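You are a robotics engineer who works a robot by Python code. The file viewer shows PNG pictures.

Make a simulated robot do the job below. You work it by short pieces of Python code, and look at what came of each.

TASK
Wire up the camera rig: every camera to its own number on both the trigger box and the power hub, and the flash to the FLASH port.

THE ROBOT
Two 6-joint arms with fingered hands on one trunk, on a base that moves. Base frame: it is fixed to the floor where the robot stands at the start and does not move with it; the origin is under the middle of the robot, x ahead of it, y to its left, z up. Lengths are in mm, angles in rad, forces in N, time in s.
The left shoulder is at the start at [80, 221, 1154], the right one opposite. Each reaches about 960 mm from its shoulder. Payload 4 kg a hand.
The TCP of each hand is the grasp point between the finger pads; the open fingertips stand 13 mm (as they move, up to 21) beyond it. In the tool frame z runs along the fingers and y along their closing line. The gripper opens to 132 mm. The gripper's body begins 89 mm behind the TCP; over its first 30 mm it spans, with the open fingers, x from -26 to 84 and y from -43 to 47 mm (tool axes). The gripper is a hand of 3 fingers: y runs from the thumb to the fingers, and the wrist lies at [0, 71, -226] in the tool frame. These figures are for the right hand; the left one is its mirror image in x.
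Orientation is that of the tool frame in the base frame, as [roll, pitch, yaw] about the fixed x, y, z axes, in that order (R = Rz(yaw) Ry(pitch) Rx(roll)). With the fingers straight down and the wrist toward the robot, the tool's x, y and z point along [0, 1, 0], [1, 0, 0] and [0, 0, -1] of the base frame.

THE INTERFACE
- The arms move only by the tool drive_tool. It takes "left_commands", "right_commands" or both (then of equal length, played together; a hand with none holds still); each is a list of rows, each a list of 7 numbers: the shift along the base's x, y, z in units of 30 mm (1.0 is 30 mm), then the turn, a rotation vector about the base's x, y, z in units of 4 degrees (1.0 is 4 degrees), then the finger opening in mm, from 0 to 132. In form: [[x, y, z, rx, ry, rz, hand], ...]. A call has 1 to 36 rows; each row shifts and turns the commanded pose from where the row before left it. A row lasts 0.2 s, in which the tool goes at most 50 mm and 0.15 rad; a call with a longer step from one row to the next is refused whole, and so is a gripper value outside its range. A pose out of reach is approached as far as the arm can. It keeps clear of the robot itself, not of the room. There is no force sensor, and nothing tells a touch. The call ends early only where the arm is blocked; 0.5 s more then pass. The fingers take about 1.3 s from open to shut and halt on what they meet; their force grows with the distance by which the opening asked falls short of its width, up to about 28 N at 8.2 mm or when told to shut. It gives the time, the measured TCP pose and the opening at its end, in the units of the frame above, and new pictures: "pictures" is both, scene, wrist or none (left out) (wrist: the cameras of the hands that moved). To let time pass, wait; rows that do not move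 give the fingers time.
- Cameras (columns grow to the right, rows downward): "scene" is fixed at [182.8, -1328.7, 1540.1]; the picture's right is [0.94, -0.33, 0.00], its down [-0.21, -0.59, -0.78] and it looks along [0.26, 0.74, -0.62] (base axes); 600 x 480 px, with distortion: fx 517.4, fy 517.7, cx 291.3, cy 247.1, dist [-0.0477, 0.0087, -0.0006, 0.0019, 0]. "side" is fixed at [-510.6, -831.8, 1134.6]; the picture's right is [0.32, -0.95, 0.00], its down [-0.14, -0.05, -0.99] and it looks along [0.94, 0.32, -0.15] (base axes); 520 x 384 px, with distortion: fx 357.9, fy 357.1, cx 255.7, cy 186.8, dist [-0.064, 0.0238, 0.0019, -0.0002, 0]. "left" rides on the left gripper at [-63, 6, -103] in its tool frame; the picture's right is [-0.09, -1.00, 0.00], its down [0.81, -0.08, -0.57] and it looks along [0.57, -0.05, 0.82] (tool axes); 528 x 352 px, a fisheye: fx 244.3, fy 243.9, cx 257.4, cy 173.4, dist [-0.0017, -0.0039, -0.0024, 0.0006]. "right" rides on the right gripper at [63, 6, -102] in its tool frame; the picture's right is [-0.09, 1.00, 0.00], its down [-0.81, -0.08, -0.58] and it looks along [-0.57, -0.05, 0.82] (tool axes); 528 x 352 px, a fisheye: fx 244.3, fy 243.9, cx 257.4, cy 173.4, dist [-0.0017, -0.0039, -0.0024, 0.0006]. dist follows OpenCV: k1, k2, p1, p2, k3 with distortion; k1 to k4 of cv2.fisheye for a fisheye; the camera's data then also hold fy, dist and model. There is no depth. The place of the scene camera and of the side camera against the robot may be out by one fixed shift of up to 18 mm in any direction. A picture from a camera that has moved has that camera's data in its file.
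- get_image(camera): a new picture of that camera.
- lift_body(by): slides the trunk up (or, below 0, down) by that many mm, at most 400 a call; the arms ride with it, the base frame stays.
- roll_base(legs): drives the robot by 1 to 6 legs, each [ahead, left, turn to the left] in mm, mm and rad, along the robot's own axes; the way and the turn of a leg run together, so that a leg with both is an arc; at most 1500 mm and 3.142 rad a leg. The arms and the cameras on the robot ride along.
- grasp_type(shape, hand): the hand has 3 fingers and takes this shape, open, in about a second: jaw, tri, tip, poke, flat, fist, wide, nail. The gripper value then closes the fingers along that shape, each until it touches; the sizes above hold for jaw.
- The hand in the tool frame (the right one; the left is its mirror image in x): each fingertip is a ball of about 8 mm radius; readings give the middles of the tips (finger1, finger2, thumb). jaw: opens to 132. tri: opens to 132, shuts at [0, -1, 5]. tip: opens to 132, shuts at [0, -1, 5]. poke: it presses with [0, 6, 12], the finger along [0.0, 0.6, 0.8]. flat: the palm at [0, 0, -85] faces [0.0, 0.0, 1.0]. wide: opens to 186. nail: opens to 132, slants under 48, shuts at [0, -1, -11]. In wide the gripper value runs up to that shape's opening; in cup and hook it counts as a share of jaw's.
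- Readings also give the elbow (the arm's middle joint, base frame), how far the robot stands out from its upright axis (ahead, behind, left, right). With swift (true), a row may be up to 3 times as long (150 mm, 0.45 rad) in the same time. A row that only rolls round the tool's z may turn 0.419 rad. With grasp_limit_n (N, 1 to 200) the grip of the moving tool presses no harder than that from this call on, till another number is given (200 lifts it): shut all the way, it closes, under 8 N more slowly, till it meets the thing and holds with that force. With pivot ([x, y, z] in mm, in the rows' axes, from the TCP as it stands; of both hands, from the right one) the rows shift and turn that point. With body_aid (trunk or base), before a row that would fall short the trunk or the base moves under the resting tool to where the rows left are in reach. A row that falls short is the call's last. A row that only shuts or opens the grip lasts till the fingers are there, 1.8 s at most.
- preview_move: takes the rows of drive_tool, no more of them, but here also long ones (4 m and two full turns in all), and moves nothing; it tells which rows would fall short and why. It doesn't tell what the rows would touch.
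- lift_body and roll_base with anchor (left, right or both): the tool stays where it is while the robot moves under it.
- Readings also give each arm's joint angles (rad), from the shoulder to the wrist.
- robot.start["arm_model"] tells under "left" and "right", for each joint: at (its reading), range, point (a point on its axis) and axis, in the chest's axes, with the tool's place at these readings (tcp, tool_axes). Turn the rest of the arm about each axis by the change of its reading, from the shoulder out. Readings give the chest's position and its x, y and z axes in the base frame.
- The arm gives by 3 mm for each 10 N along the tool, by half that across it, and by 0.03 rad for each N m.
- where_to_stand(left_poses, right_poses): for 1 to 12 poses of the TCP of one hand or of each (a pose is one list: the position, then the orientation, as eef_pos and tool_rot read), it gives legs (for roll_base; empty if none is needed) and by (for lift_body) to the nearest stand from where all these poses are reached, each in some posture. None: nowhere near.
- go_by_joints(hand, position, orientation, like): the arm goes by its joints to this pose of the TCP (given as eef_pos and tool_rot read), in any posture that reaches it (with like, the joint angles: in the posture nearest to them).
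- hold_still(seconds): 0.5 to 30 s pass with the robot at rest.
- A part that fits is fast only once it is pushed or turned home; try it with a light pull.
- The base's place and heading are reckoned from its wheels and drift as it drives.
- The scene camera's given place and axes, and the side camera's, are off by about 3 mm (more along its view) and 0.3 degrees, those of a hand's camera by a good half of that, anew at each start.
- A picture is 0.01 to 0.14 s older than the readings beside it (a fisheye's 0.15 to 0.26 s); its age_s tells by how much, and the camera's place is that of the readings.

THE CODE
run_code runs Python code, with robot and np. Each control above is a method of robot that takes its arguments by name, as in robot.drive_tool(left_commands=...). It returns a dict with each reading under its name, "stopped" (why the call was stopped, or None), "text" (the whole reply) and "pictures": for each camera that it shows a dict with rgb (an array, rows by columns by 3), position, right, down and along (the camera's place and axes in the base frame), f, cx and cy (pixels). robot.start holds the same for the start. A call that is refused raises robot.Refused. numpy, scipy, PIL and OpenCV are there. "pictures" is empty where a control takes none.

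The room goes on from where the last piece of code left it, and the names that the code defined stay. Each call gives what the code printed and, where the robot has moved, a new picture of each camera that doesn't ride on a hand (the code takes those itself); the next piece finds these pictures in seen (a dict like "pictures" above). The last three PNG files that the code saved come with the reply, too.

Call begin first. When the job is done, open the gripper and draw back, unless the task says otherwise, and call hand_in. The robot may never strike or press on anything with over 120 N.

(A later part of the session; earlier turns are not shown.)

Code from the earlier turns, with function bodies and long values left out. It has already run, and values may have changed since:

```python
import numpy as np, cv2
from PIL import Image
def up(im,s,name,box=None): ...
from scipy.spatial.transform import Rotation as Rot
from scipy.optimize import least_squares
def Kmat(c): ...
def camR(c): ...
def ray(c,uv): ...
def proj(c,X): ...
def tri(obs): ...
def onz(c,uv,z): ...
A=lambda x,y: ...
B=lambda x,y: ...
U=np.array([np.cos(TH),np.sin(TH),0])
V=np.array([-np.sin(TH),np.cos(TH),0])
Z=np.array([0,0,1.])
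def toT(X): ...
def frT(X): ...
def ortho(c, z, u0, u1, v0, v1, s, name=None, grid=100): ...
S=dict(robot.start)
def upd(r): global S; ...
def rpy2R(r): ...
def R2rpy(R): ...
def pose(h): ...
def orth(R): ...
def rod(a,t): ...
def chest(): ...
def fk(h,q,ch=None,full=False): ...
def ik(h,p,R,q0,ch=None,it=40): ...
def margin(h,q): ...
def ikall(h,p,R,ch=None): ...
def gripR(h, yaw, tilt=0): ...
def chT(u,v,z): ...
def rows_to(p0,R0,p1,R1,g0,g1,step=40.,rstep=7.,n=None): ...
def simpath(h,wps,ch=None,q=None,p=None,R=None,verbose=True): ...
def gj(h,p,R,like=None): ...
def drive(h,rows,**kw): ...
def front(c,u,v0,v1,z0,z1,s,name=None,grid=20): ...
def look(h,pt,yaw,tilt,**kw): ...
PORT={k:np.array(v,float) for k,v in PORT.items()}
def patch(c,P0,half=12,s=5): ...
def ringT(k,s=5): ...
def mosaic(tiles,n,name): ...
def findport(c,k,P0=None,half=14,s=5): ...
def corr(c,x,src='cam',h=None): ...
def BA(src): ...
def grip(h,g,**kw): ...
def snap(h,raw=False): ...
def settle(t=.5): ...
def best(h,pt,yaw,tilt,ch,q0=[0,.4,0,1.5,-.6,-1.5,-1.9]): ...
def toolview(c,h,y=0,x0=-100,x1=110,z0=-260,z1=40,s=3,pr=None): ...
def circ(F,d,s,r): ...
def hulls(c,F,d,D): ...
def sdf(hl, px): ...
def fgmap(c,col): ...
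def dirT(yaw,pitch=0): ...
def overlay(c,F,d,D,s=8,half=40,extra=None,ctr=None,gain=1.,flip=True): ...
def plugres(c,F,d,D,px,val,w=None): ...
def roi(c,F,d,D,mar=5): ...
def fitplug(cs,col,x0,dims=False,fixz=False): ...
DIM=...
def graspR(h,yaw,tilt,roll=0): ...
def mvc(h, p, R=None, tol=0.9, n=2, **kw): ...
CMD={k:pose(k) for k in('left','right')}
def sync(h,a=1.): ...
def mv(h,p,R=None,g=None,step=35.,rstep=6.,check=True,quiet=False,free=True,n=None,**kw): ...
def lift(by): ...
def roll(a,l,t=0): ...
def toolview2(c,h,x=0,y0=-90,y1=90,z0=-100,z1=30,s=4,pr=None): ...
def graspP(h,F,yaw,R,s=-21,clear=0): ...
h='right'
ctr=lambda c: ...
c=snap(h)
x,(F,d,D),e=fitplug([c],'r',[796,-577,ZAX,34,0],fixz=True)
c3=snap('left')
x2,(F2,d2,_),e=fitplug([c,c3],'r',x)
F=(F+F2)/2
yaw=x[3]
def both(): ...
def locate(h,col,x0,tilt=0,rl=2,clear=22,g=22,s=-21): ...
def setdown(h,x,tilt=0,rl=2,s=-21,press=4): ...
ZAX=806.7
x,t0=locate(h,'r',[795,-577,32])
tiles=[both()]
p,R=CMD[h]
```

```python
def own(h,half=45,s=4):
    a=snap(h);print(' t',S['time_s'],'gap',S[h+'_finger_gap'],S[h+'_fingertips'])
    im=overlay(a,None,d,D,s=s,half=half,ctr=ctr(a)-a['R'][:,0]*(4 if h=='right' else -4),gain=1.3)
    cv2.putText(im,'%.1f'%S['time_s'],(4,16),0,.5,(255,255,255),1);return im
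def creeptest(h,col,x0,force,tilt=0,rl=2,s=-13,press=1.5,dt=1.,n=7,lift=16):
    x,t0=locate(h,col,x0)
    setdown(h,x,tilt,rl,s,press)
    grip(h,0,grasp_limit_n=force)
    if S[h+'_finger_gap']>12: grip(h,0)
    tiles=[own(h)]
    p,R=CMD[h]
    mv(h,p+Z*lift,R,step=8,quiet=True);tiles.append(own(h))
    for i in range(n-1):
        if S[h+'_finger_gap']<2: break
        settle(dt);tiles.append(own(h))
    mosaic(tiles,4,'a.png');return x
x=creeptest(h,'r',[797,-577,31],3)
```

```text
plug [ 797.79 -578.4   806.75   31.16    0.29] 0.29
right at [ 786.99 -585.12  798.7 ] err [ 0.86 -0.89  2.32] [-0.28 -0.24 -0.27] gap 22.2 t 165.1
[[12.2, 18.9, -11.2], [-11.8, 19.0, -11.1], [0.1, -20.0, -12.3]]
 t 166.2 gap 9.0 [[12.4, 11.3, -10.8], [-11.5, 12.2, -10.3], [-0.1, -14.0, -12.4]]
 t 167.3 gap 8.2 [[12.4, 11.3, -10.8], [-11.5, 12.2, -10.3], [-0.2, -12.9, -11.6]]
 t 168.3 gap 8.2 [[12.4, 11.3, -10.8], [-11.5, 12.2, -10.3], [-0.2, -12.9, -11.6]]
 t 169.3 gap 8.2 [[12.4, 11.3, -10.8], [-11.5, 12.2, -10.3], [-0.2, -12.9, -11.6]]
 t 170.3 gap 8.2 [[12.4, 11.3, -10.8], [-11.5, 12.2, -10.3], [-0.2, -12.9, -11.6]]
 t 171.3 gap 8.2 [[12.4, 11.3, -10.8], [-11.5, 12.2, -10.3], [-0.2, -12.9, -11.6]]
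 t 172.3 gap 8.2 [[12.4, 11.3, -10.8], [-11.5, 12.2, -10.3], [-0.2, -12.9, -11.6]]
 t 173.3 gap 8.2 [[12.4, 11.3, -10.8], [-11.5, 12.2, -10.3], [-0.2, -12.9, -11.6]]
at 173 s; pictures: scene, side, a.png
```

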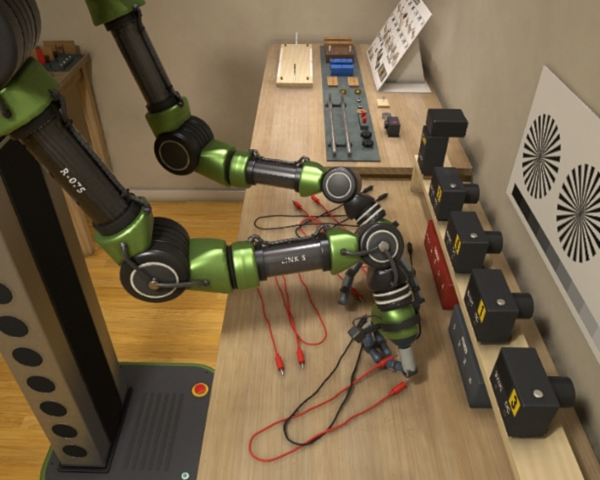

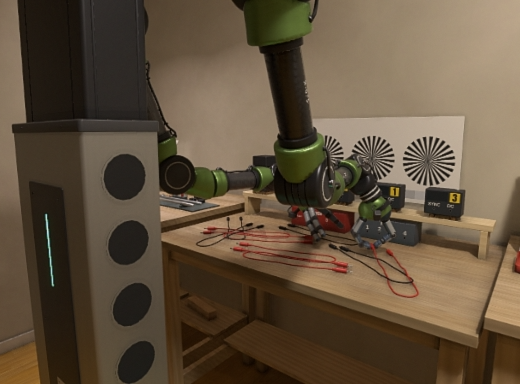

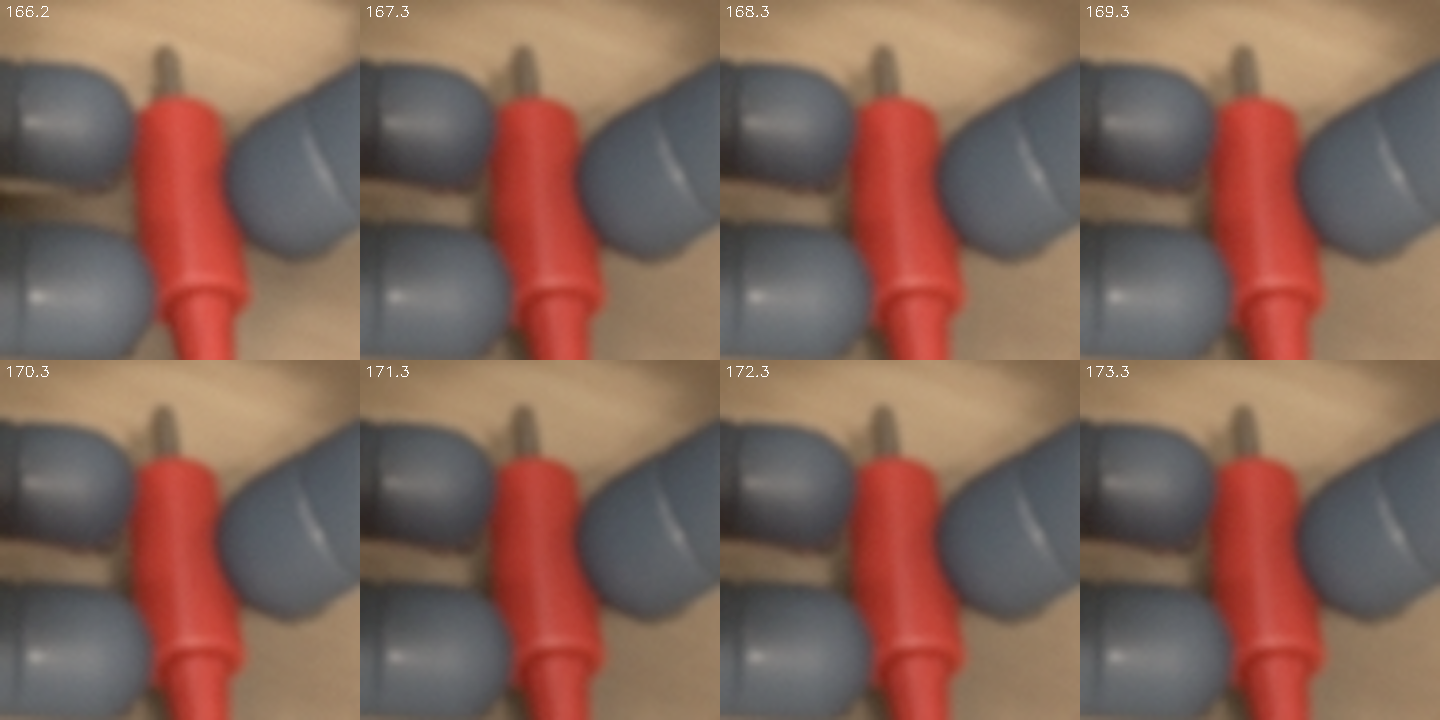

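```python
tiles=[]
settle(10);tiles.append(own(h))
p,R=CMD[h];mv(h,p+Z*30,R,step=10,quiet=True);tiles.append(own(h))
settle(10);tiles.append(own(h))
c3=snap('left');tiles.append(overlay(c3,None,d,D,s=6,half=30,ctr=ctr(snap(h)),gain=1.4))
mv(h,p,R,step=10,quiet=True)
for f in(6,10):
    grip(h,0,grasp_limit_n=f);tiles.append(own(h));settle(3);tiles.append(own(h))
mosaic(tiles,4,'a.png')
```

```text
t 183.3 gap 8.2 [[12.4, 11.3, -10.8], [-11.5, 12.2, -10.3], [-0.2, -12.9, -11.6]]
 t 184.4 gap 8.2 [[12.4, 11.3, -10.8], [-11.5, 12.2, -10.3], [-0.2, -12.9, -11.6]]
 t 194.4 gap 8.2 [[12.4, 11.3, -10.8], [-11.5, 12.2, -10.3], [-0.2, -12.9, -11.6]]
 t 196.0 gap 7.5 [[12.4, 11.3, -10.8], [-11.5, 12.2, -10.3], [-0.2, -12.9, -11.6]]
 t 199.0 gap 7.2 [[12.4, 11.3, -10.8], [-12.1, 10.9, -11.9], [-0.2, -12.9, -11.6]]
 t 199.4 gap 7.2 [[12.4, 11.3, -10.8], [-12.1, 10.9, -11.9], [-0.1, -12.6, -13.0]]
 t 202.4 gap 7.2 [[12.4, 11.3, -10.8], [-12.1, 10.9, -11.9], [-0.1, -12.6, -13.0]]
at 202 s; pictures: scene, side, a.png
```

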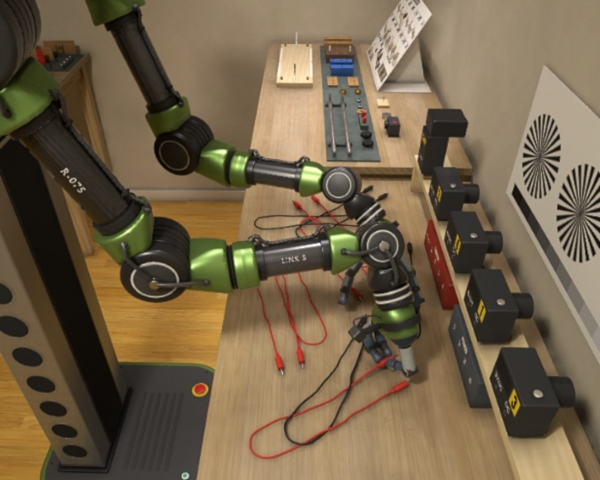

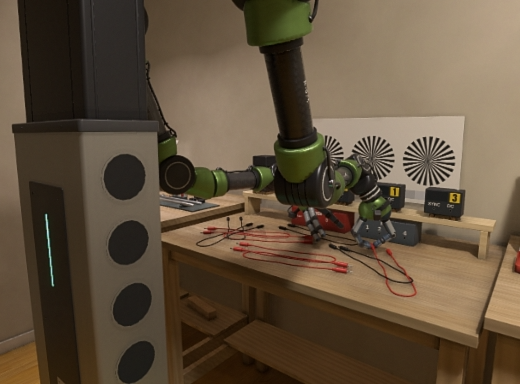

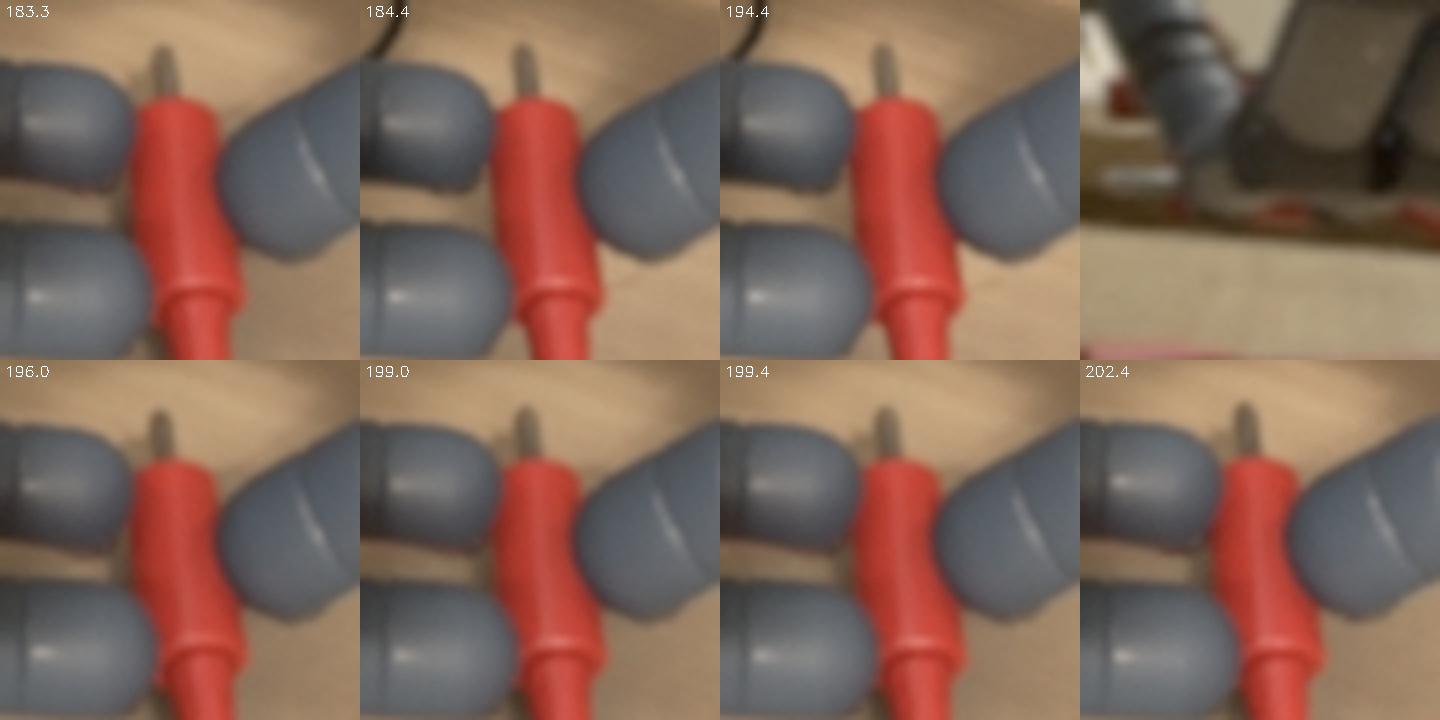

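```python
def putdown(h,dz):
    p,R=CMD[h];mv(h,p-Z*dz,R,step=8,quiet=True,free=False);grip(h,22,grasp_limit_n=200);mv(h,p+Z*5,R,step=10,quiet=True)
putdown(h,13)
x=creeptest(h,'r',[797,-577,31],3,tilt=6,rl=2,s=-17,dt=2.,n=4)
```

```text
plug [ 798.11 -580.22  806.75   31.86    0.29] 0.29
right at [ 785.05 -587.34  800.8 ] err [1.04 0.41 3.11] [0.04 0.2  0.17] gap 21.8 t 208.6
[[11.8, 18.8, -10.7], [-12.5, 18.7, -10.8], [-0.6, -19.9, -11.5]]
 t 209.8 gap 6.9 [[11.7, 10.8, -11.0], [-11.9, 11.4, -11.5], [-0.8, -12.0, -12.2]]
 t 210.9 gap 5.2 [[11.7, 10.8, -11.0], [-11.9, 11.4, -11.5], [-0.8, -12.0, -12.2]]
 t 212.9 gap 5.2 [[11.7, 10.8, -11.0], [-11.9, 11.4, -11.5], [-0.8, -12.0, -12.2]]
 t 214.9 gap 5.2 [[11.7, 10.8, -11.0], [-11.9, 11.4, -11.5], [-0.8, -12.0, -12.2]]
 t 216.9 gap 5.2 [[12.4, 11.3, -10.1], [-11.9, 11.4, -11.5], [-0.8, -12.0, -12.2]]
at 217 s; pictures: scene, side, a.png
```

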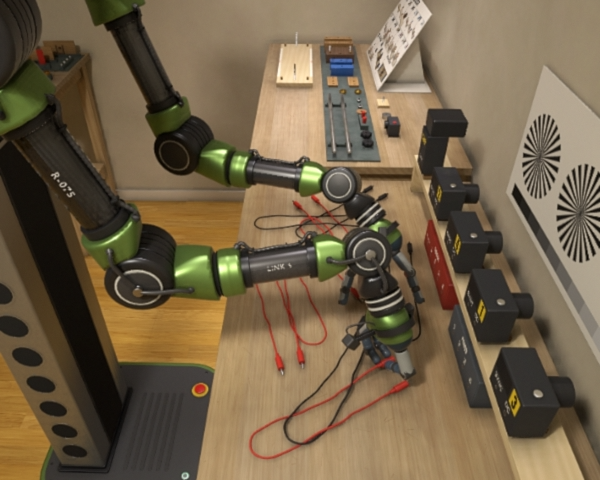

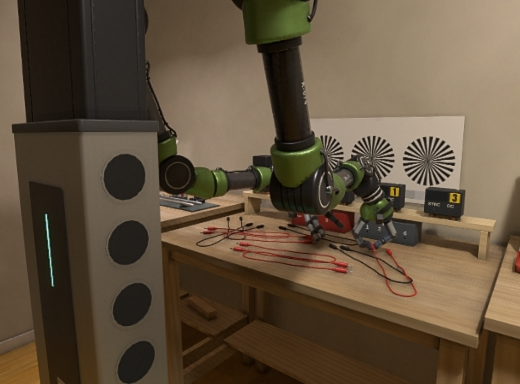

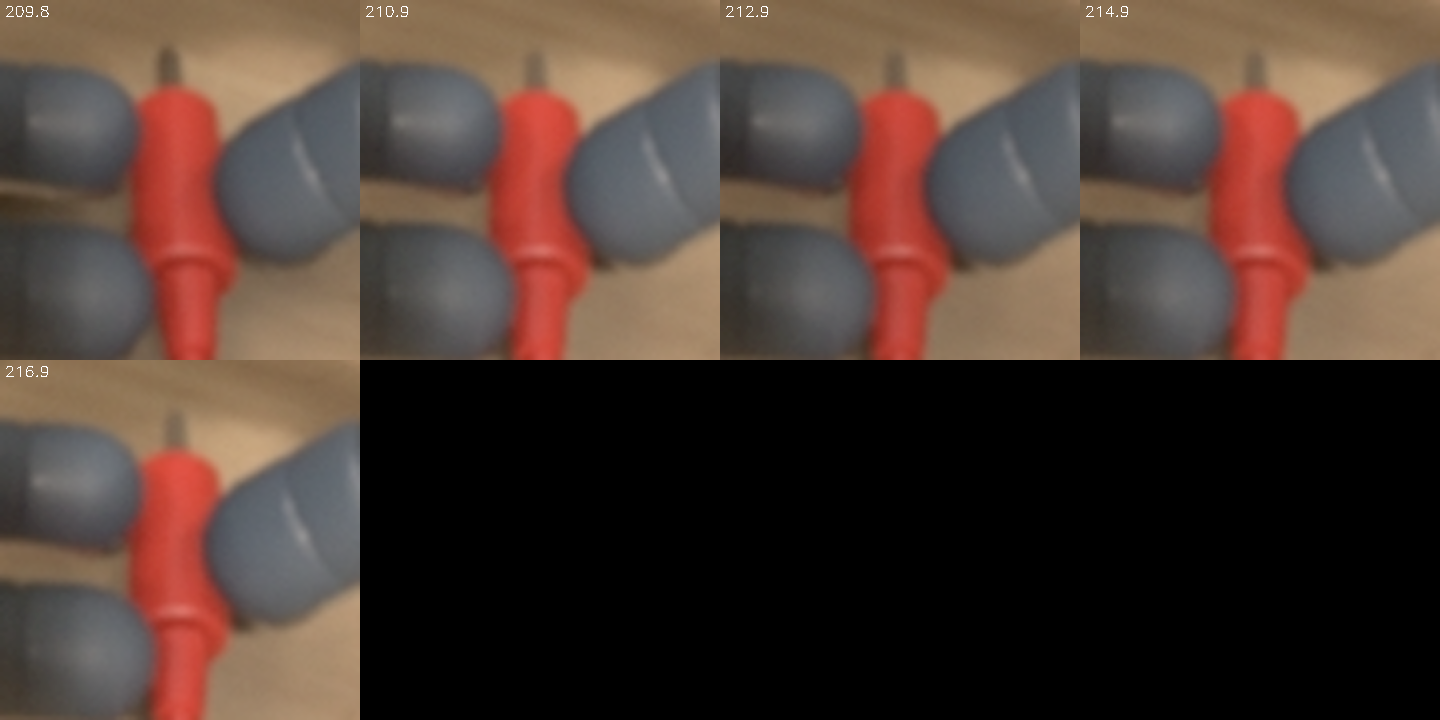

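```python
putdown(h,13)
mv('left',frT([760,-300,930]),gripR('left',-70,30),quiet=True);mv('left',frT([640,50,1000]),gripR('left',-20,15))
mv(h,frT([780,-580,900]),graspR(h,30,0,0),g=132)
SV=[]
for pt,yaw in[([720,-680,900],20),([760,-480,900],40),([600,-480,900],60),([600,-300,900],70),([760,-280,900],70)]:
    try:
        mv(h,frT(pt),graspR(h,yaw,0,0),quiet=True);SV.append(snap(h))
    except Exception as e: print(pt,e)
def fingermask(c):
    m=np.full(c['rgb'].shape[:2],255,np.uint8)
    yy,xx=np.mgrid[:352,:528];m[np.hypot(xx-257.4,yy-173.4)>258]=0;m[325:]=0
    im=c['rgb'].astype(int)
    return m
def survey(cs,name,u0=480,u1=940,v0=-840,v1=60,s=1.7):
    acc=None
    us=u1-np.arange(int((u1-u0)*s))/s; vs=v1-np.arange(int((v1-v0)*s))/s
    uu,vv=np.meshgrid(us,vs,indexing='ij');X=frT(np.stack([uu.ravel(),vv.ravel(),np.full(uu.size,804.)],1))
    best=np.full(uu.shape,1e9);out=np.zeros(uu.shape+(3,),np.uint8)
    for c in cs:
        uv=proj(c,X).reshape(uu.shape+(2,)).astype(np.float32)
        im=cv2.remap(c['rgb'],uv[...,0],uv[...,1],cv2.INTER_CUBIC)
        x,y=uv[...,0],uv[...,1]
        ok=(x>1)&(x<526)&(y>1)&(y<320)&(np.hypot(x-257.4,y-173.4)<255)
        if c['h']=='right': ok&=~((y>140)&(x<185))&~((y>100)&(x>345))
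        else: ok&=~((y>140)&(x>330))&~((y>100)&(x<170))
        dist=np.where(ok,np.linalg.norm(X-c['position'],axis=1).reshape(uu.shape),2e9)
        m=dist<best;out[m]=im[m];best=np.minimum(best,dist)
    for u in np.arange(np.ceil(u0/50)*50,u1,50):
        y=int((u1-u)*s); cv2.putText(out,str(int(u)),(2,y+4),0,.4,(0,0,255),1)
        for v in np.arange(np.ceil(v0/50)*50,v1,50): cv2.drawMarker(out,(int((v1-v)*s),y),(0,0,255),cv2.MARKER_CROSS,5,1)
    for v in np.arange(np.ceil(v0/50)*50,v1,50): cv2.putText(out,str(int(v)),(int((v1-v)*s)-15,12),0,.4,(0,255,255),1)
    Image.fromarray(out).save(name);return out
for pt,yaw in[([740,-120,900],-10),([640,-130,900],-50)]:
    if pt[0]==740: mv(h,frT([720,-560,920]),graspR(h,40,5,0),quiet=True)
    try:
        mv('left',frT(pt),gripR('left',yaw,0),quiet=True);SV.append(snap('left'))
    except Exception as e: print(pt,e)
survey(SV,'a.png');
```

```text
left at [639.45  51.26 999.7 ] err [-0.55  1.26 -0.3 ] [-0.03 -0.18 -0.01] gap 131.9 t 225.1
right at [ 780.13 -579.36  900.1 ] err [0.13 0.64 0.1 ] [ 0.29 -0.1   0.09] gap 129.6 t 226.3
at 241 s; pictures: scene, side, a.png
```

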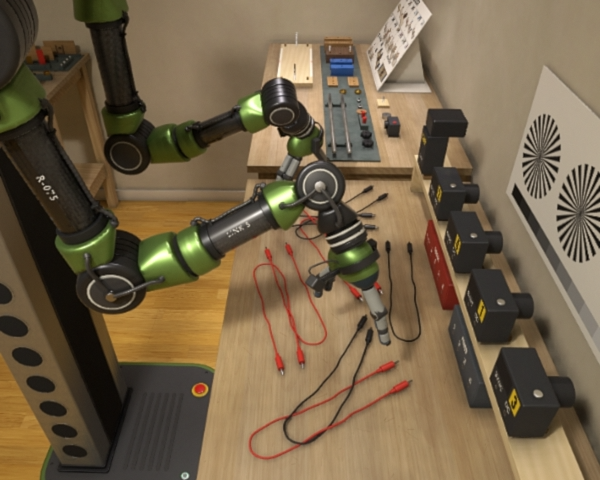

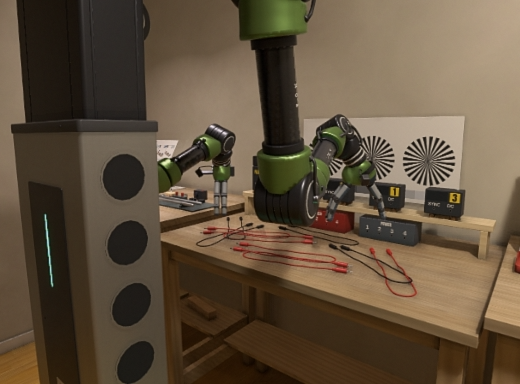

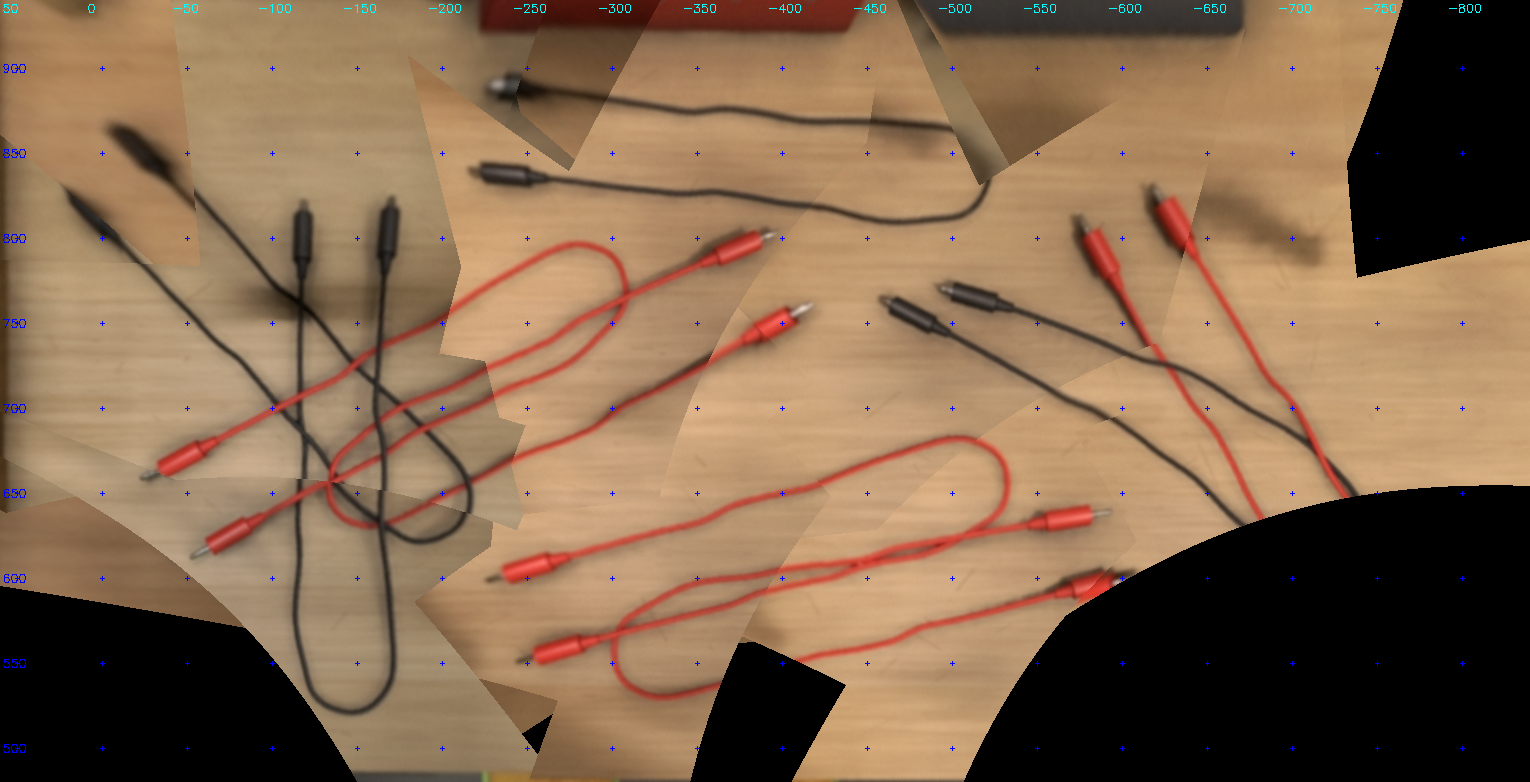

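```python
mv('left',frT([640,50,1000]),gripR('left',-20,15),quiet=True)
mv(h,frT([750,-490,860]),graspR(h,62,0,2),g=22,quiet=True)
x,t0=locate(h,'k',[763,-464,62],clear=25)
c=snap(h);x2,(F2,d2,D),e=fitplug([c],'k',[768,-499,ZAX,73,0],fixz=True);print(x2,e)
F=frT(x[:3]);d=dirT(x[3]);print('twin tip rel',(F2+d2*9.5-F)@d,(F2+d2*9.5-F)@np.cross(d,Z))
Image.fromarray(ortho(c,ZAX,720,810,-560,-430,6,grid=20)).save('a.png')
```

```text
plug [ 759.52 -467.8   806.76   63.4     0.14] 0.51
[ 767.95 -502.39  806.79   73.5    -0.25] 0.5026485672688726
twin tip rel -17.804153248238915 21.361166070348965
at 246 s; pictures: scene, side, a.png
```

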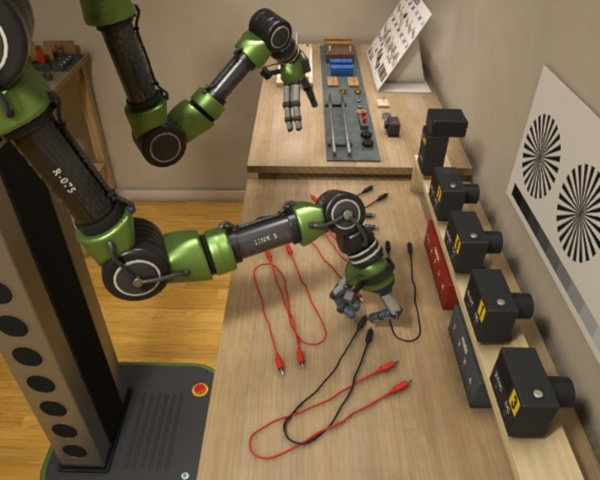

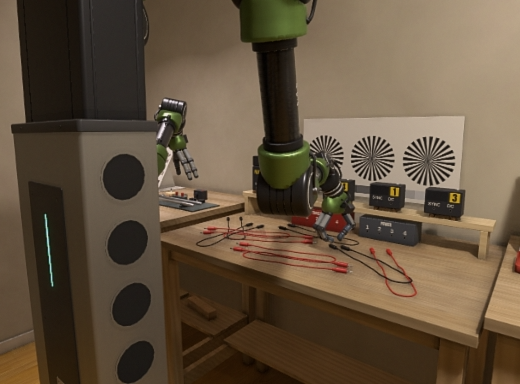

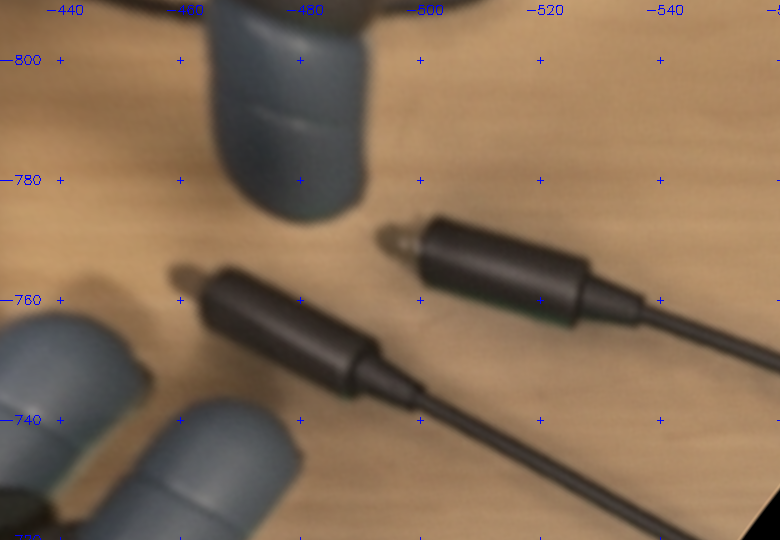

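```python
R=graspR(h,x[3],0,2)
mv(h,graspP(h,F,x[3],R,s=-3,clear=12),R,quiet=True);mv(h,graspP(h,F,x[3],R,s=-3,clear=3),R,step=5,quiet=True)
mv(h,graspP(h,F,x[3],R,s=-28,clear=3),R,step=5,quiet=True)
mv(h,graspP(h,F,x[3],R,s=-24,clear=6),R,step=5,quiet=True)
x,t0=locate(h,'k',[x[0],x[1],x[3]],clear=22)
Image.fromarray(ortho(snap(h),ZAX,720,810,-560,-430,5,grid=20)).save('b.png')
```

```text
plug [ 759.04 -467.23  806.77   62.58    0.24] 0.47
at 251 s; pictures: scene, side, b.png
```

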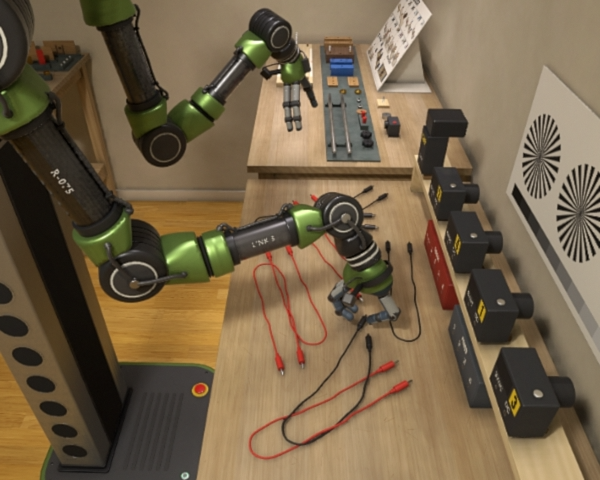

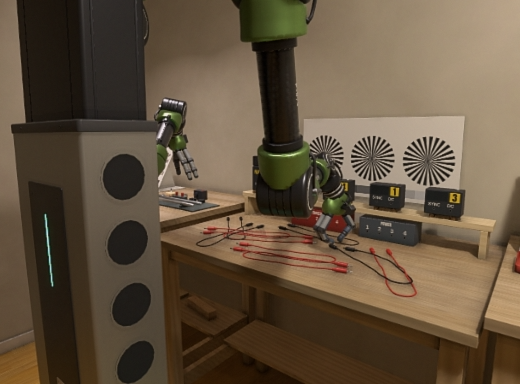

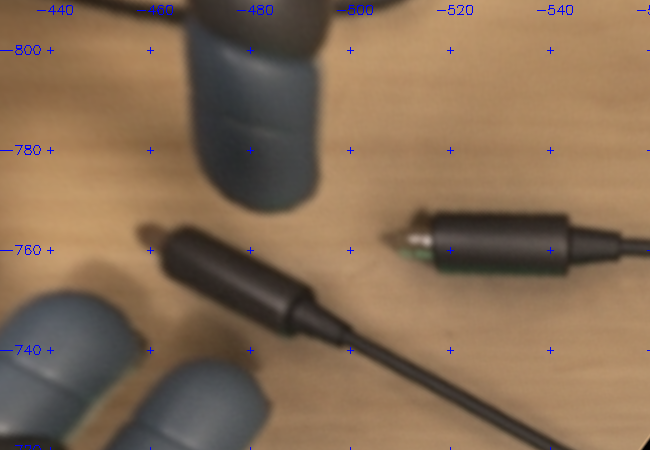

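```python
def tipcaps(c):
    h=c['h'];T=np.array(c.get('tips',S[h+'_fingertips']),float);out=[]
    yf=T[:2,1].mean()
    for t,dr,r in[((12,yf,-11),(0,.93,-.37),8.4),((-12,yf,-11),(0,.93,-.37),8.4),((0,T[2,1],-12.3),(0,-.7,-.7),9.4)]:
        t=np.array(t,float);pts=[]
        for k in(0,22):
            ce=c['tcp']+c['R']@(t+np.array(dr)*k);v=ce-c['position'];v/=np.linalg.norm(v)
            pts.append(circ(ce,v,0,r))
        out.append(cv2.convexHull(proj(c,np.vstack(pts)).astype(np.float32))[:,0])
    return out
def t2w(c,y,pr=None):
    # in-hand parameters (front face x,y,z in tool; yaw, pitch-down in deg) to world
    p,R=(c['tcp'],c['R']) if pr is None else pr
    sg=-1 if c['h']=='right' else 1
    a,b=np.radians(y[3:5]);dt=np.array([sg*np.cos(a)*np.cos(b),np.sin(a)*np.cos(b),np.sin(b)])
    return p+R@np.array(y[:3]),R@dt
def w2t(c,F,d):
    sg=-1 if c['h']=='right' else 1
    f=(F-c['tcp'])@c['R'];dt=d@c['R']
    return np.r_[f,np.degrees(np.arctan2(dt[1],sg*dt[0])),np.degrees(np.arcsin(dt[2]))]
def fithand(c,col,y0,zc=None,wz=1.5,wp=.15,mars=(8,5,4)):
    D=DIM[col];y=np.array(y0,float);caps=tipcaps(c)
    zmid=lambda y:y[2]-13*np.sin(np.radians(y[4]))
    zc=zmid(y0) if zc is None else zc
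    for mar in mars:
        F,d=t2w(c,y);px=roi(c,F,d,D,mar)
        ok=np.min([sdf(k,px) for k in caps],0)>2;px=px[ok];val=fgmap(c,col)[px[:,1],px[:,0]]
        def res(y):
            F,d=t2w(c,y)
            return np.r_[plugres(c,F,d,D,px,val),(zmid(y)-zc)*wz,(y[4]-y0[4])*wp]
        s=least_squares(res,y,max_nfev=25,jac=lambda x:np.stack([(res(x+np.eye(5)[i]*.1)-res(x-np.eye(5)[i]*.1))/.2 for i in range(5)],1));y=s.x
    return y,np.sqrt(np.mean(s.fun**2))
def showhand(c,col,y,s=6,half=55,extra=None,gain=1.4,caps=False,fwd=8):
    F,d=t2w(c,y);ce=F+d*(fwd-18)
    im=overlay(c,F,d,DIM[col],s=s,half=half,ctr=ce,gain=gain,extra=[F+d*DIM[col]['Lp']]+(extra or []),flip=False)
    if caps:
        u0,v0=np.round(proj(c,ce)).astype(int)-half
        for hl in tipcaps(c): cv2.polylines(im,[np.round(((hl-[u0,v0]+.5)*s-.5)*8).astype(np.int32)],True,(255,255,0),1,cv2.LINE_AA,3)
    return np.ascontiguousarray(im[::-1,::-1])
def hsnap(h):
    c=snap(h);c['tips']=S[h+'_fingertips'];return c
setdown(h,x,5,2,-17,1.5)
c0=hsnap(h);x0,(F,d,D),e=fitplug([c0],'k',x,fixz=True);y0=w2t(c0,F,d);print('before closing',y0)
grip(h,0,grasp_limit_n=3);print(S[h+'_finger_gap'])
p,R=CMD[h];mv(h,p+Z*32,R,step=8);settle()
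c1=hsnap(h);y1,e=fithand(c1,'k',y0);print('in hand',y1,e,S[h+'_finger_gap'],S[h+'_fingertips'])
Image.fromarray(np.hstack([showhand(c0,'k',y0,caps=True),showhand(c1,'k',y1,caps=True)])).save('a.png')
```

```text
right at [ 750.4  -481.25  798.7 ] err [-0.28 -0.19  1.24] [-0.18 -0.32  0.08] gap 22.5 t 253.1
[[12.1, 18.6, -11.1], [-11.7, 19.4, -11.4], [-0.5, -19.9, -11.7]]
before closing [-15.08  -1.71  -6.55   0.14   4.85]
7.6
right at [ 750.22 -482.17  829.1 ] err [-0.47 -1.11 -0.36] [-0.13 -0.22  0.09] gap 7.7 t 255.9
in hand [-17.39  -0.05  -6.75  -0.7   -0.41] 0.444386549583 7.7 [[11.6, 10.2, -11.2], [-11.8, 10.5, -11.2], [-0.7, -13.2, -11.8]]
at 256 s; pictures: scene, side, a.png
```

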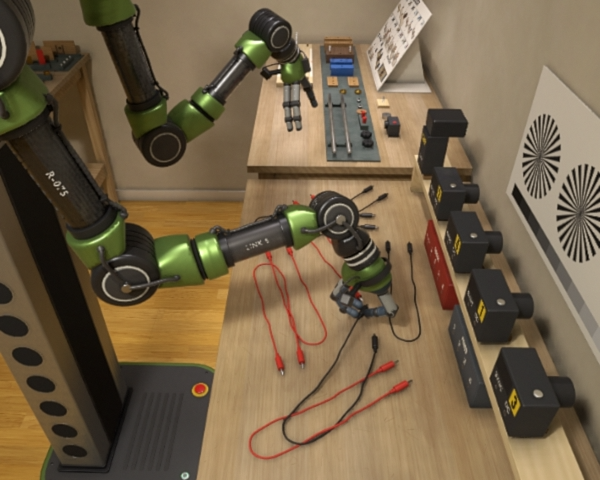

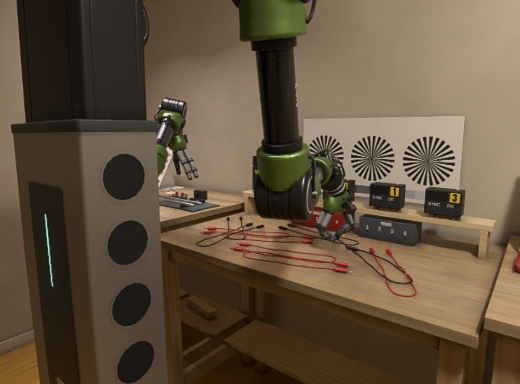

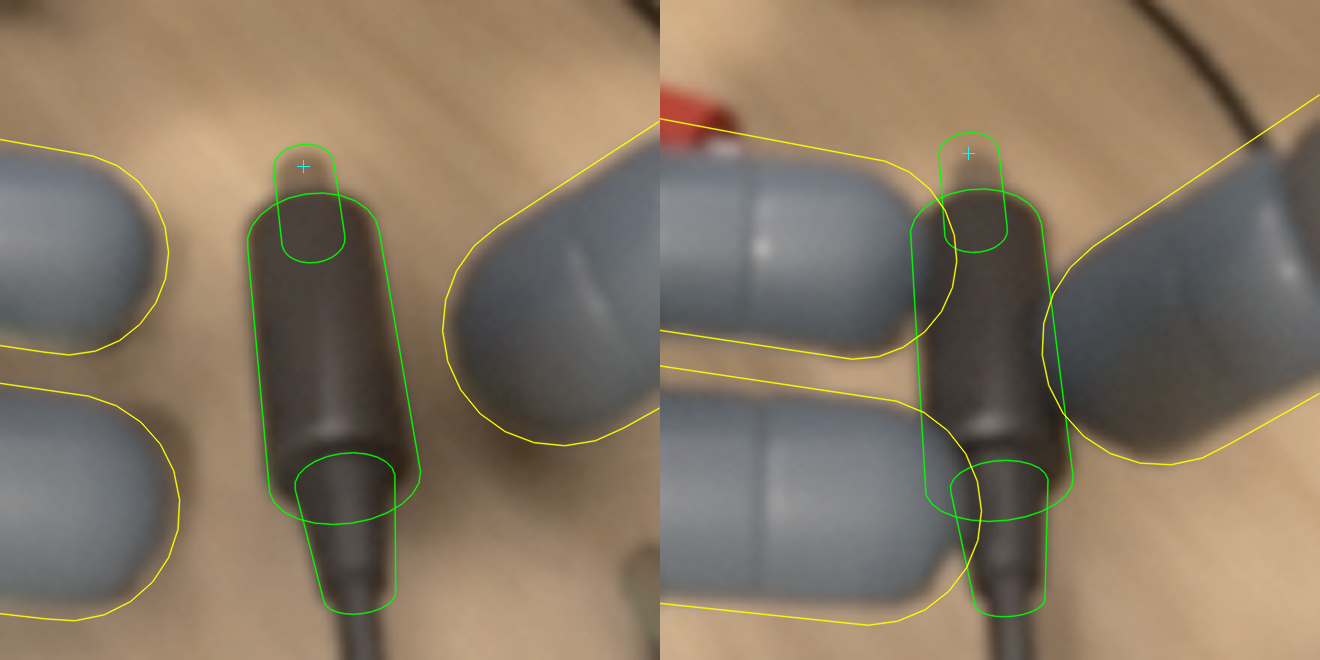

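```python
def handfor(h,y,col,tip,yaw=0,pitch=0,rl=2):
    # hand pose that puts the pin's tip at `tip` (world) with the plug along (yaw,pitch)
    sg=-1 if h=='right' else 1
    a,b=np.radians(y[3:5]);dt=np.array([sg*np.cos(a)*np.cos(b),np.sin(a)*np.cos(b),np.sin(b)])
    R=graspR(h,yaw,y[4]+pitch,rl);dw=dirT(yaw,pitch);d0=R@dt
    ax=np.cross(d0,dw);R=Rot.from_rotvec(ax/max(np.linalg.norm(ax),1e-9)*np.arcsin(min(1,np.linalg.norm(ax)))).as_matrix()@R
    return np.array(tip)-R@(np.array(y[:3])+dt*DIM[col]['Lp']),R
yh=np.array([-15.3,-.3,-6.6,-1.5,4.5])
P4=frT(PORT['P4'])
p,R=handfor(h,yh,'k',P4-U*60+Z*25);mv(h,p,R,step=20,rstep=4)
p,R=handfor(h,yh,'k',P4-U*22);mv(h,p,R,step=15);settle()
c=hsnap(h);print(S[h+'_finger_gap'])
for k in('P4','P3'):print(k,findport(c,k,half=12)[:2],PORT[k])
Image.fromarray(showhand(c,'k',yh,s=6,half=85,extra=[P4,frT(PORT['P3'])],fwd=30)).save('a.png')
```

```text
right at [ 833.91 -639.17  843.1 ] err [0.34 0.34 0.38] [-0.37 -0.04  0.01] gap 7.5 t 261.1
right at [ 872.06 -639.78  816.7 ] err [ 0.5  -0.27 -1.02] [-0.14  0.19  0.14] gap 7.1 t 262.5
7.0
P4 (array([ 917.8 , -638.49,  825.1 ]), 0.3616412878036499) [ 917.8  -639.69  825.5 ]
P3 (array([ 917.84, -597.97,  825.35]), 0.33538517355918884) [ 917.84 -599.57  825.15]
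at 263 s; pictures: scene, side, a.png
```

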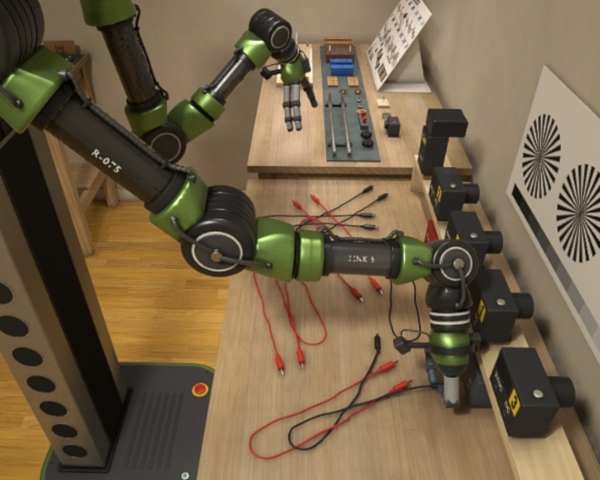

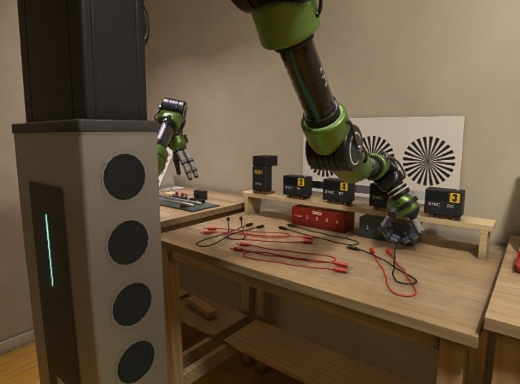

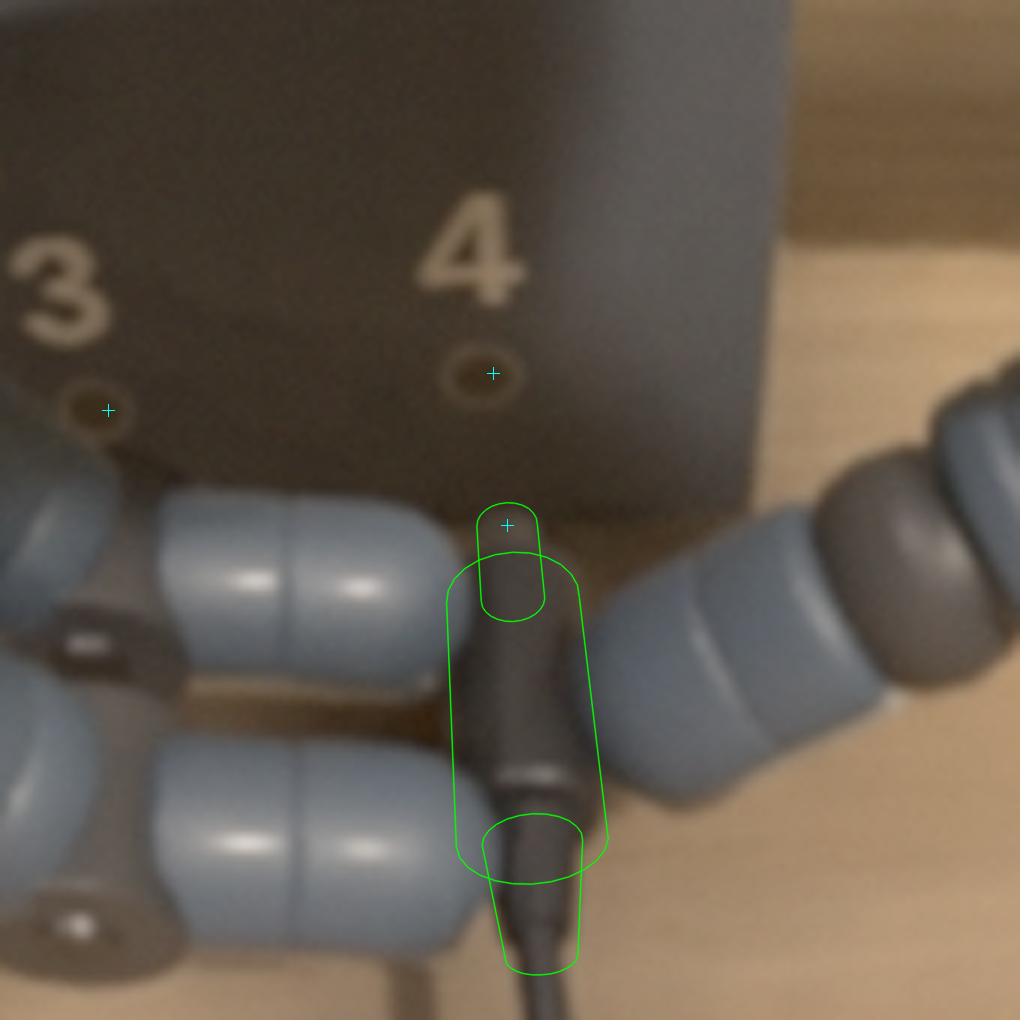

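```python
mv('left',frT([760,-250,940]),gripR('left',-65,35),g=90,quiet=True)
mv('left',frT([835,-500,845]),gripR('left',-65,45));settle()
p,R=handfor(h,yh,'k',P4+V*1.2-U*10);mv(h,p,R,step=10);settle()
c=hsnap(h);c3=snap('left');F,d=t2w(c,yh)
Image.fromarray(np.hstack([showhand(c,'k',yh,s=6,half=60,extra=[P4+V*1.2],fwd=18,gain=1.8),overlay(c3,F,d,DIM['k'],s=12,half=30,extra=[P4+V*1.2],ctr=F+d*8,gain=1.8)])).save('a.png')
up(c3['rgb'][::-1,::-1],2,'b.png')
```

```text
left at [ 834.66 -500.21  845.3 ] err [-0.34 -0.21  0.3 ] [ 0.13 -0.23 -0.08] gap 89.4 t 268.0
right at [ 883.23 -640.5   816.4 ] err [-0.34 -2.19 -1.32] [-0.14  0.19  0.14] gap 6.1 t 269.4
at 270 s; pictures: scene, side, a.png, b.png
```

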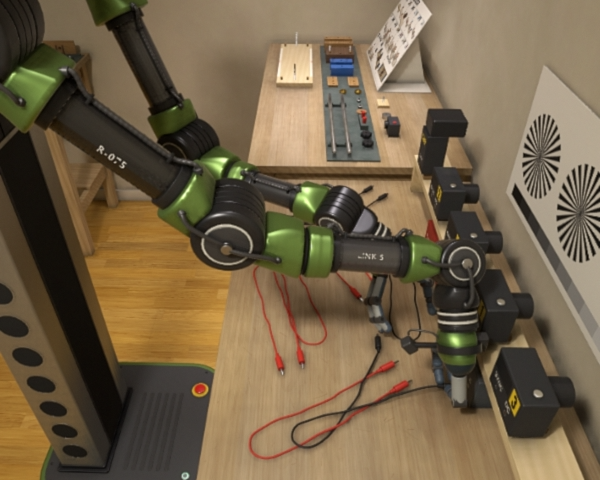

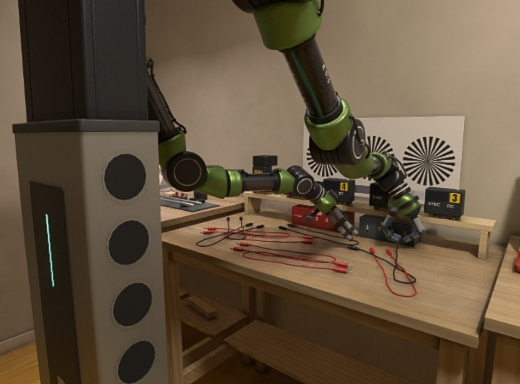

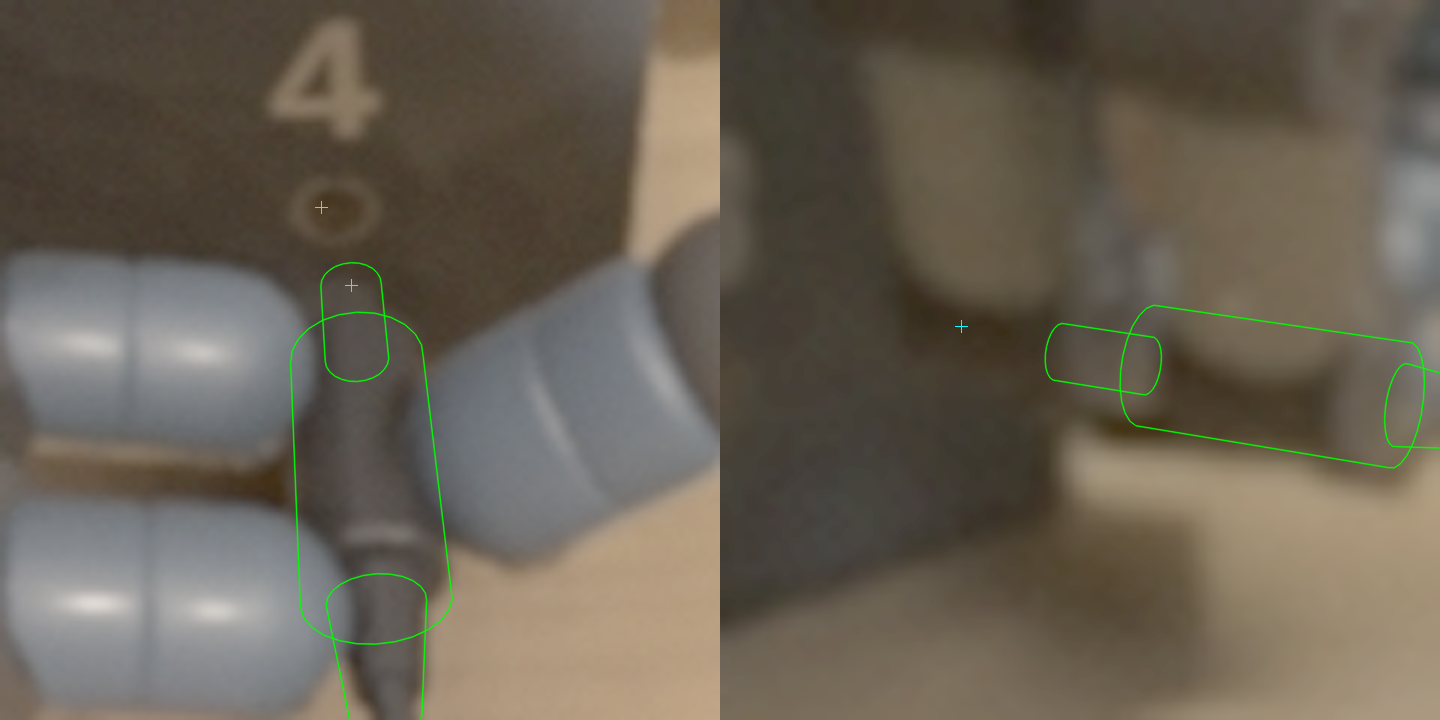

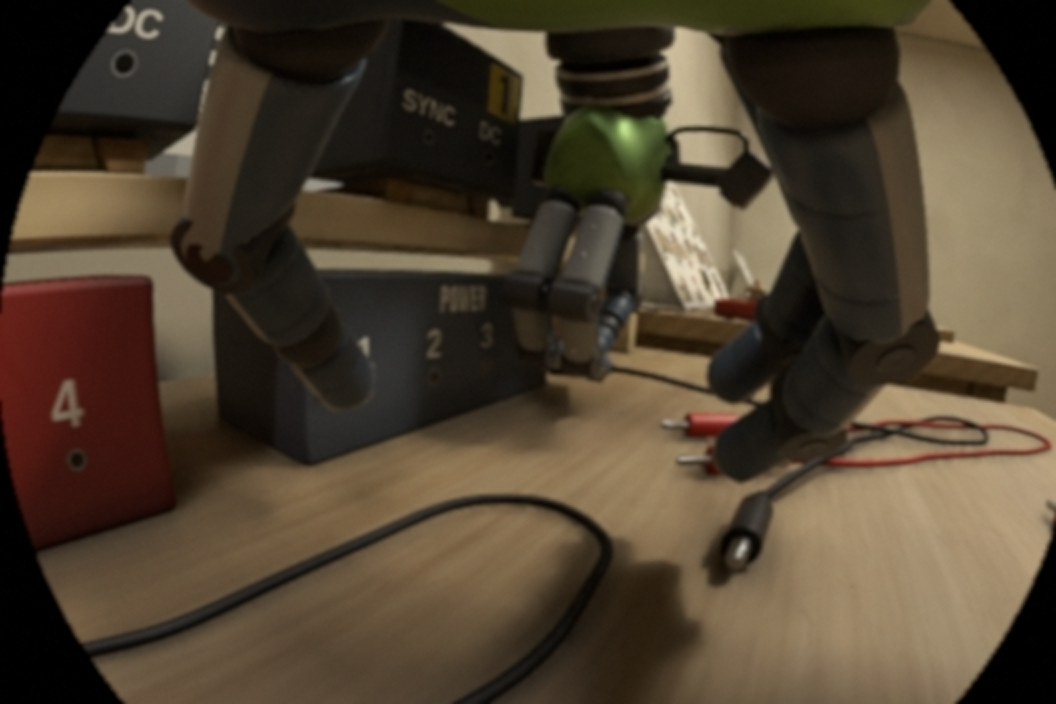

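```python
def enh(c,ce,half=30,s=12,lo=1,hi=75,marks=(),hl=()):
    u0,v0=np.round(proj(c,ce)).astype(int)-half
    im=c['rgb'][v0:v0+2*half,u0:u0+2*half].astype(np.float32)
    im=cv2.GaussianBlur(im,(0,0),.6)
    a,b=np.percentile(im,[lo,hi]);im=np.clip((im-a)/(b-a),0,1)*255
    im=cv2.resize(im,None,fx=s,fy=s,interpolation=cv2.INTER_CUBIC).clip(0,255).astype(np.uint8)
    for X in marks:
        q=(proj(c,X)-[u0,v0]+.5)*s-.5; cv2.drawMarker(im,(int(round(q[0])),int(round(q[1]))),(0,255,255),cv2.MARKER_CROSS,12,1)
    for k in hl: cv2.polylines(im,[np.round(((k-[u0,v0]+.5)*s-.5)*8).astype(np.int32)],True,(0,255,0),1,cv2.LINE_AA,3)
    return np.ascontiguousarray(im[::-1,::-1])
def ringfit(c,k,P0=None,half=7,s=5):
    # hole centre by a ring-shaped ridge on the face plane
    P0=PORT[k] if P0 is None else P0
    r0=3.0 if k[0] in'TSF' else 3.9
    im=patch(c,P0,half+7,s).astype(np.float32)
    g=im[...,1]+im[...,2] if k[0]=='T' else im.sum(2)
    g=np.log(g+20)
    gg=np.arange(-7*s,7*s+1)/s; rr=np.hypot(*np.meshgrid(gg,gg))
    T=np.exp(-((rr-r0)/.9)**2/2)-.7*np.exp(-(rr/(r0*.6))**4);M=(rr<r0+2.2).astype(np.float32)
    m=cv2.matchTemplate(g,T.astype(np.float32),cv2.TM_CCOEFF_NORMED,mask=M);m[~np.isfinite(m)]=0
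    _,sco,_,(x,y)=cv2.minMaxLoc(m)
    return np.array([P0[0],P0[1]-(x/s-half),P0[2]-(y/s-half)]),sco
X,sco=ringfit(c,'P4',half=4);print(X,sco,toT(F+d*9.5))
Image.fromarray(np.hstack([enh(c,F+d*4,marks=[frT(X),F+d*9.5]),enh(c1,t2w(c1,yh)[0]+t2w(c1,yh)[1]*4,hi=95,marks=[t2w(c1,yh)[0]+t2w(c1,yh)[1]*9.5])])).save('a.png')
```

```text
[ 917.8  -639.89  825.1 ] 0.7910863757133484 [ 908.27 -640.79  824.06]
at 270 s; pictures: a.png
```

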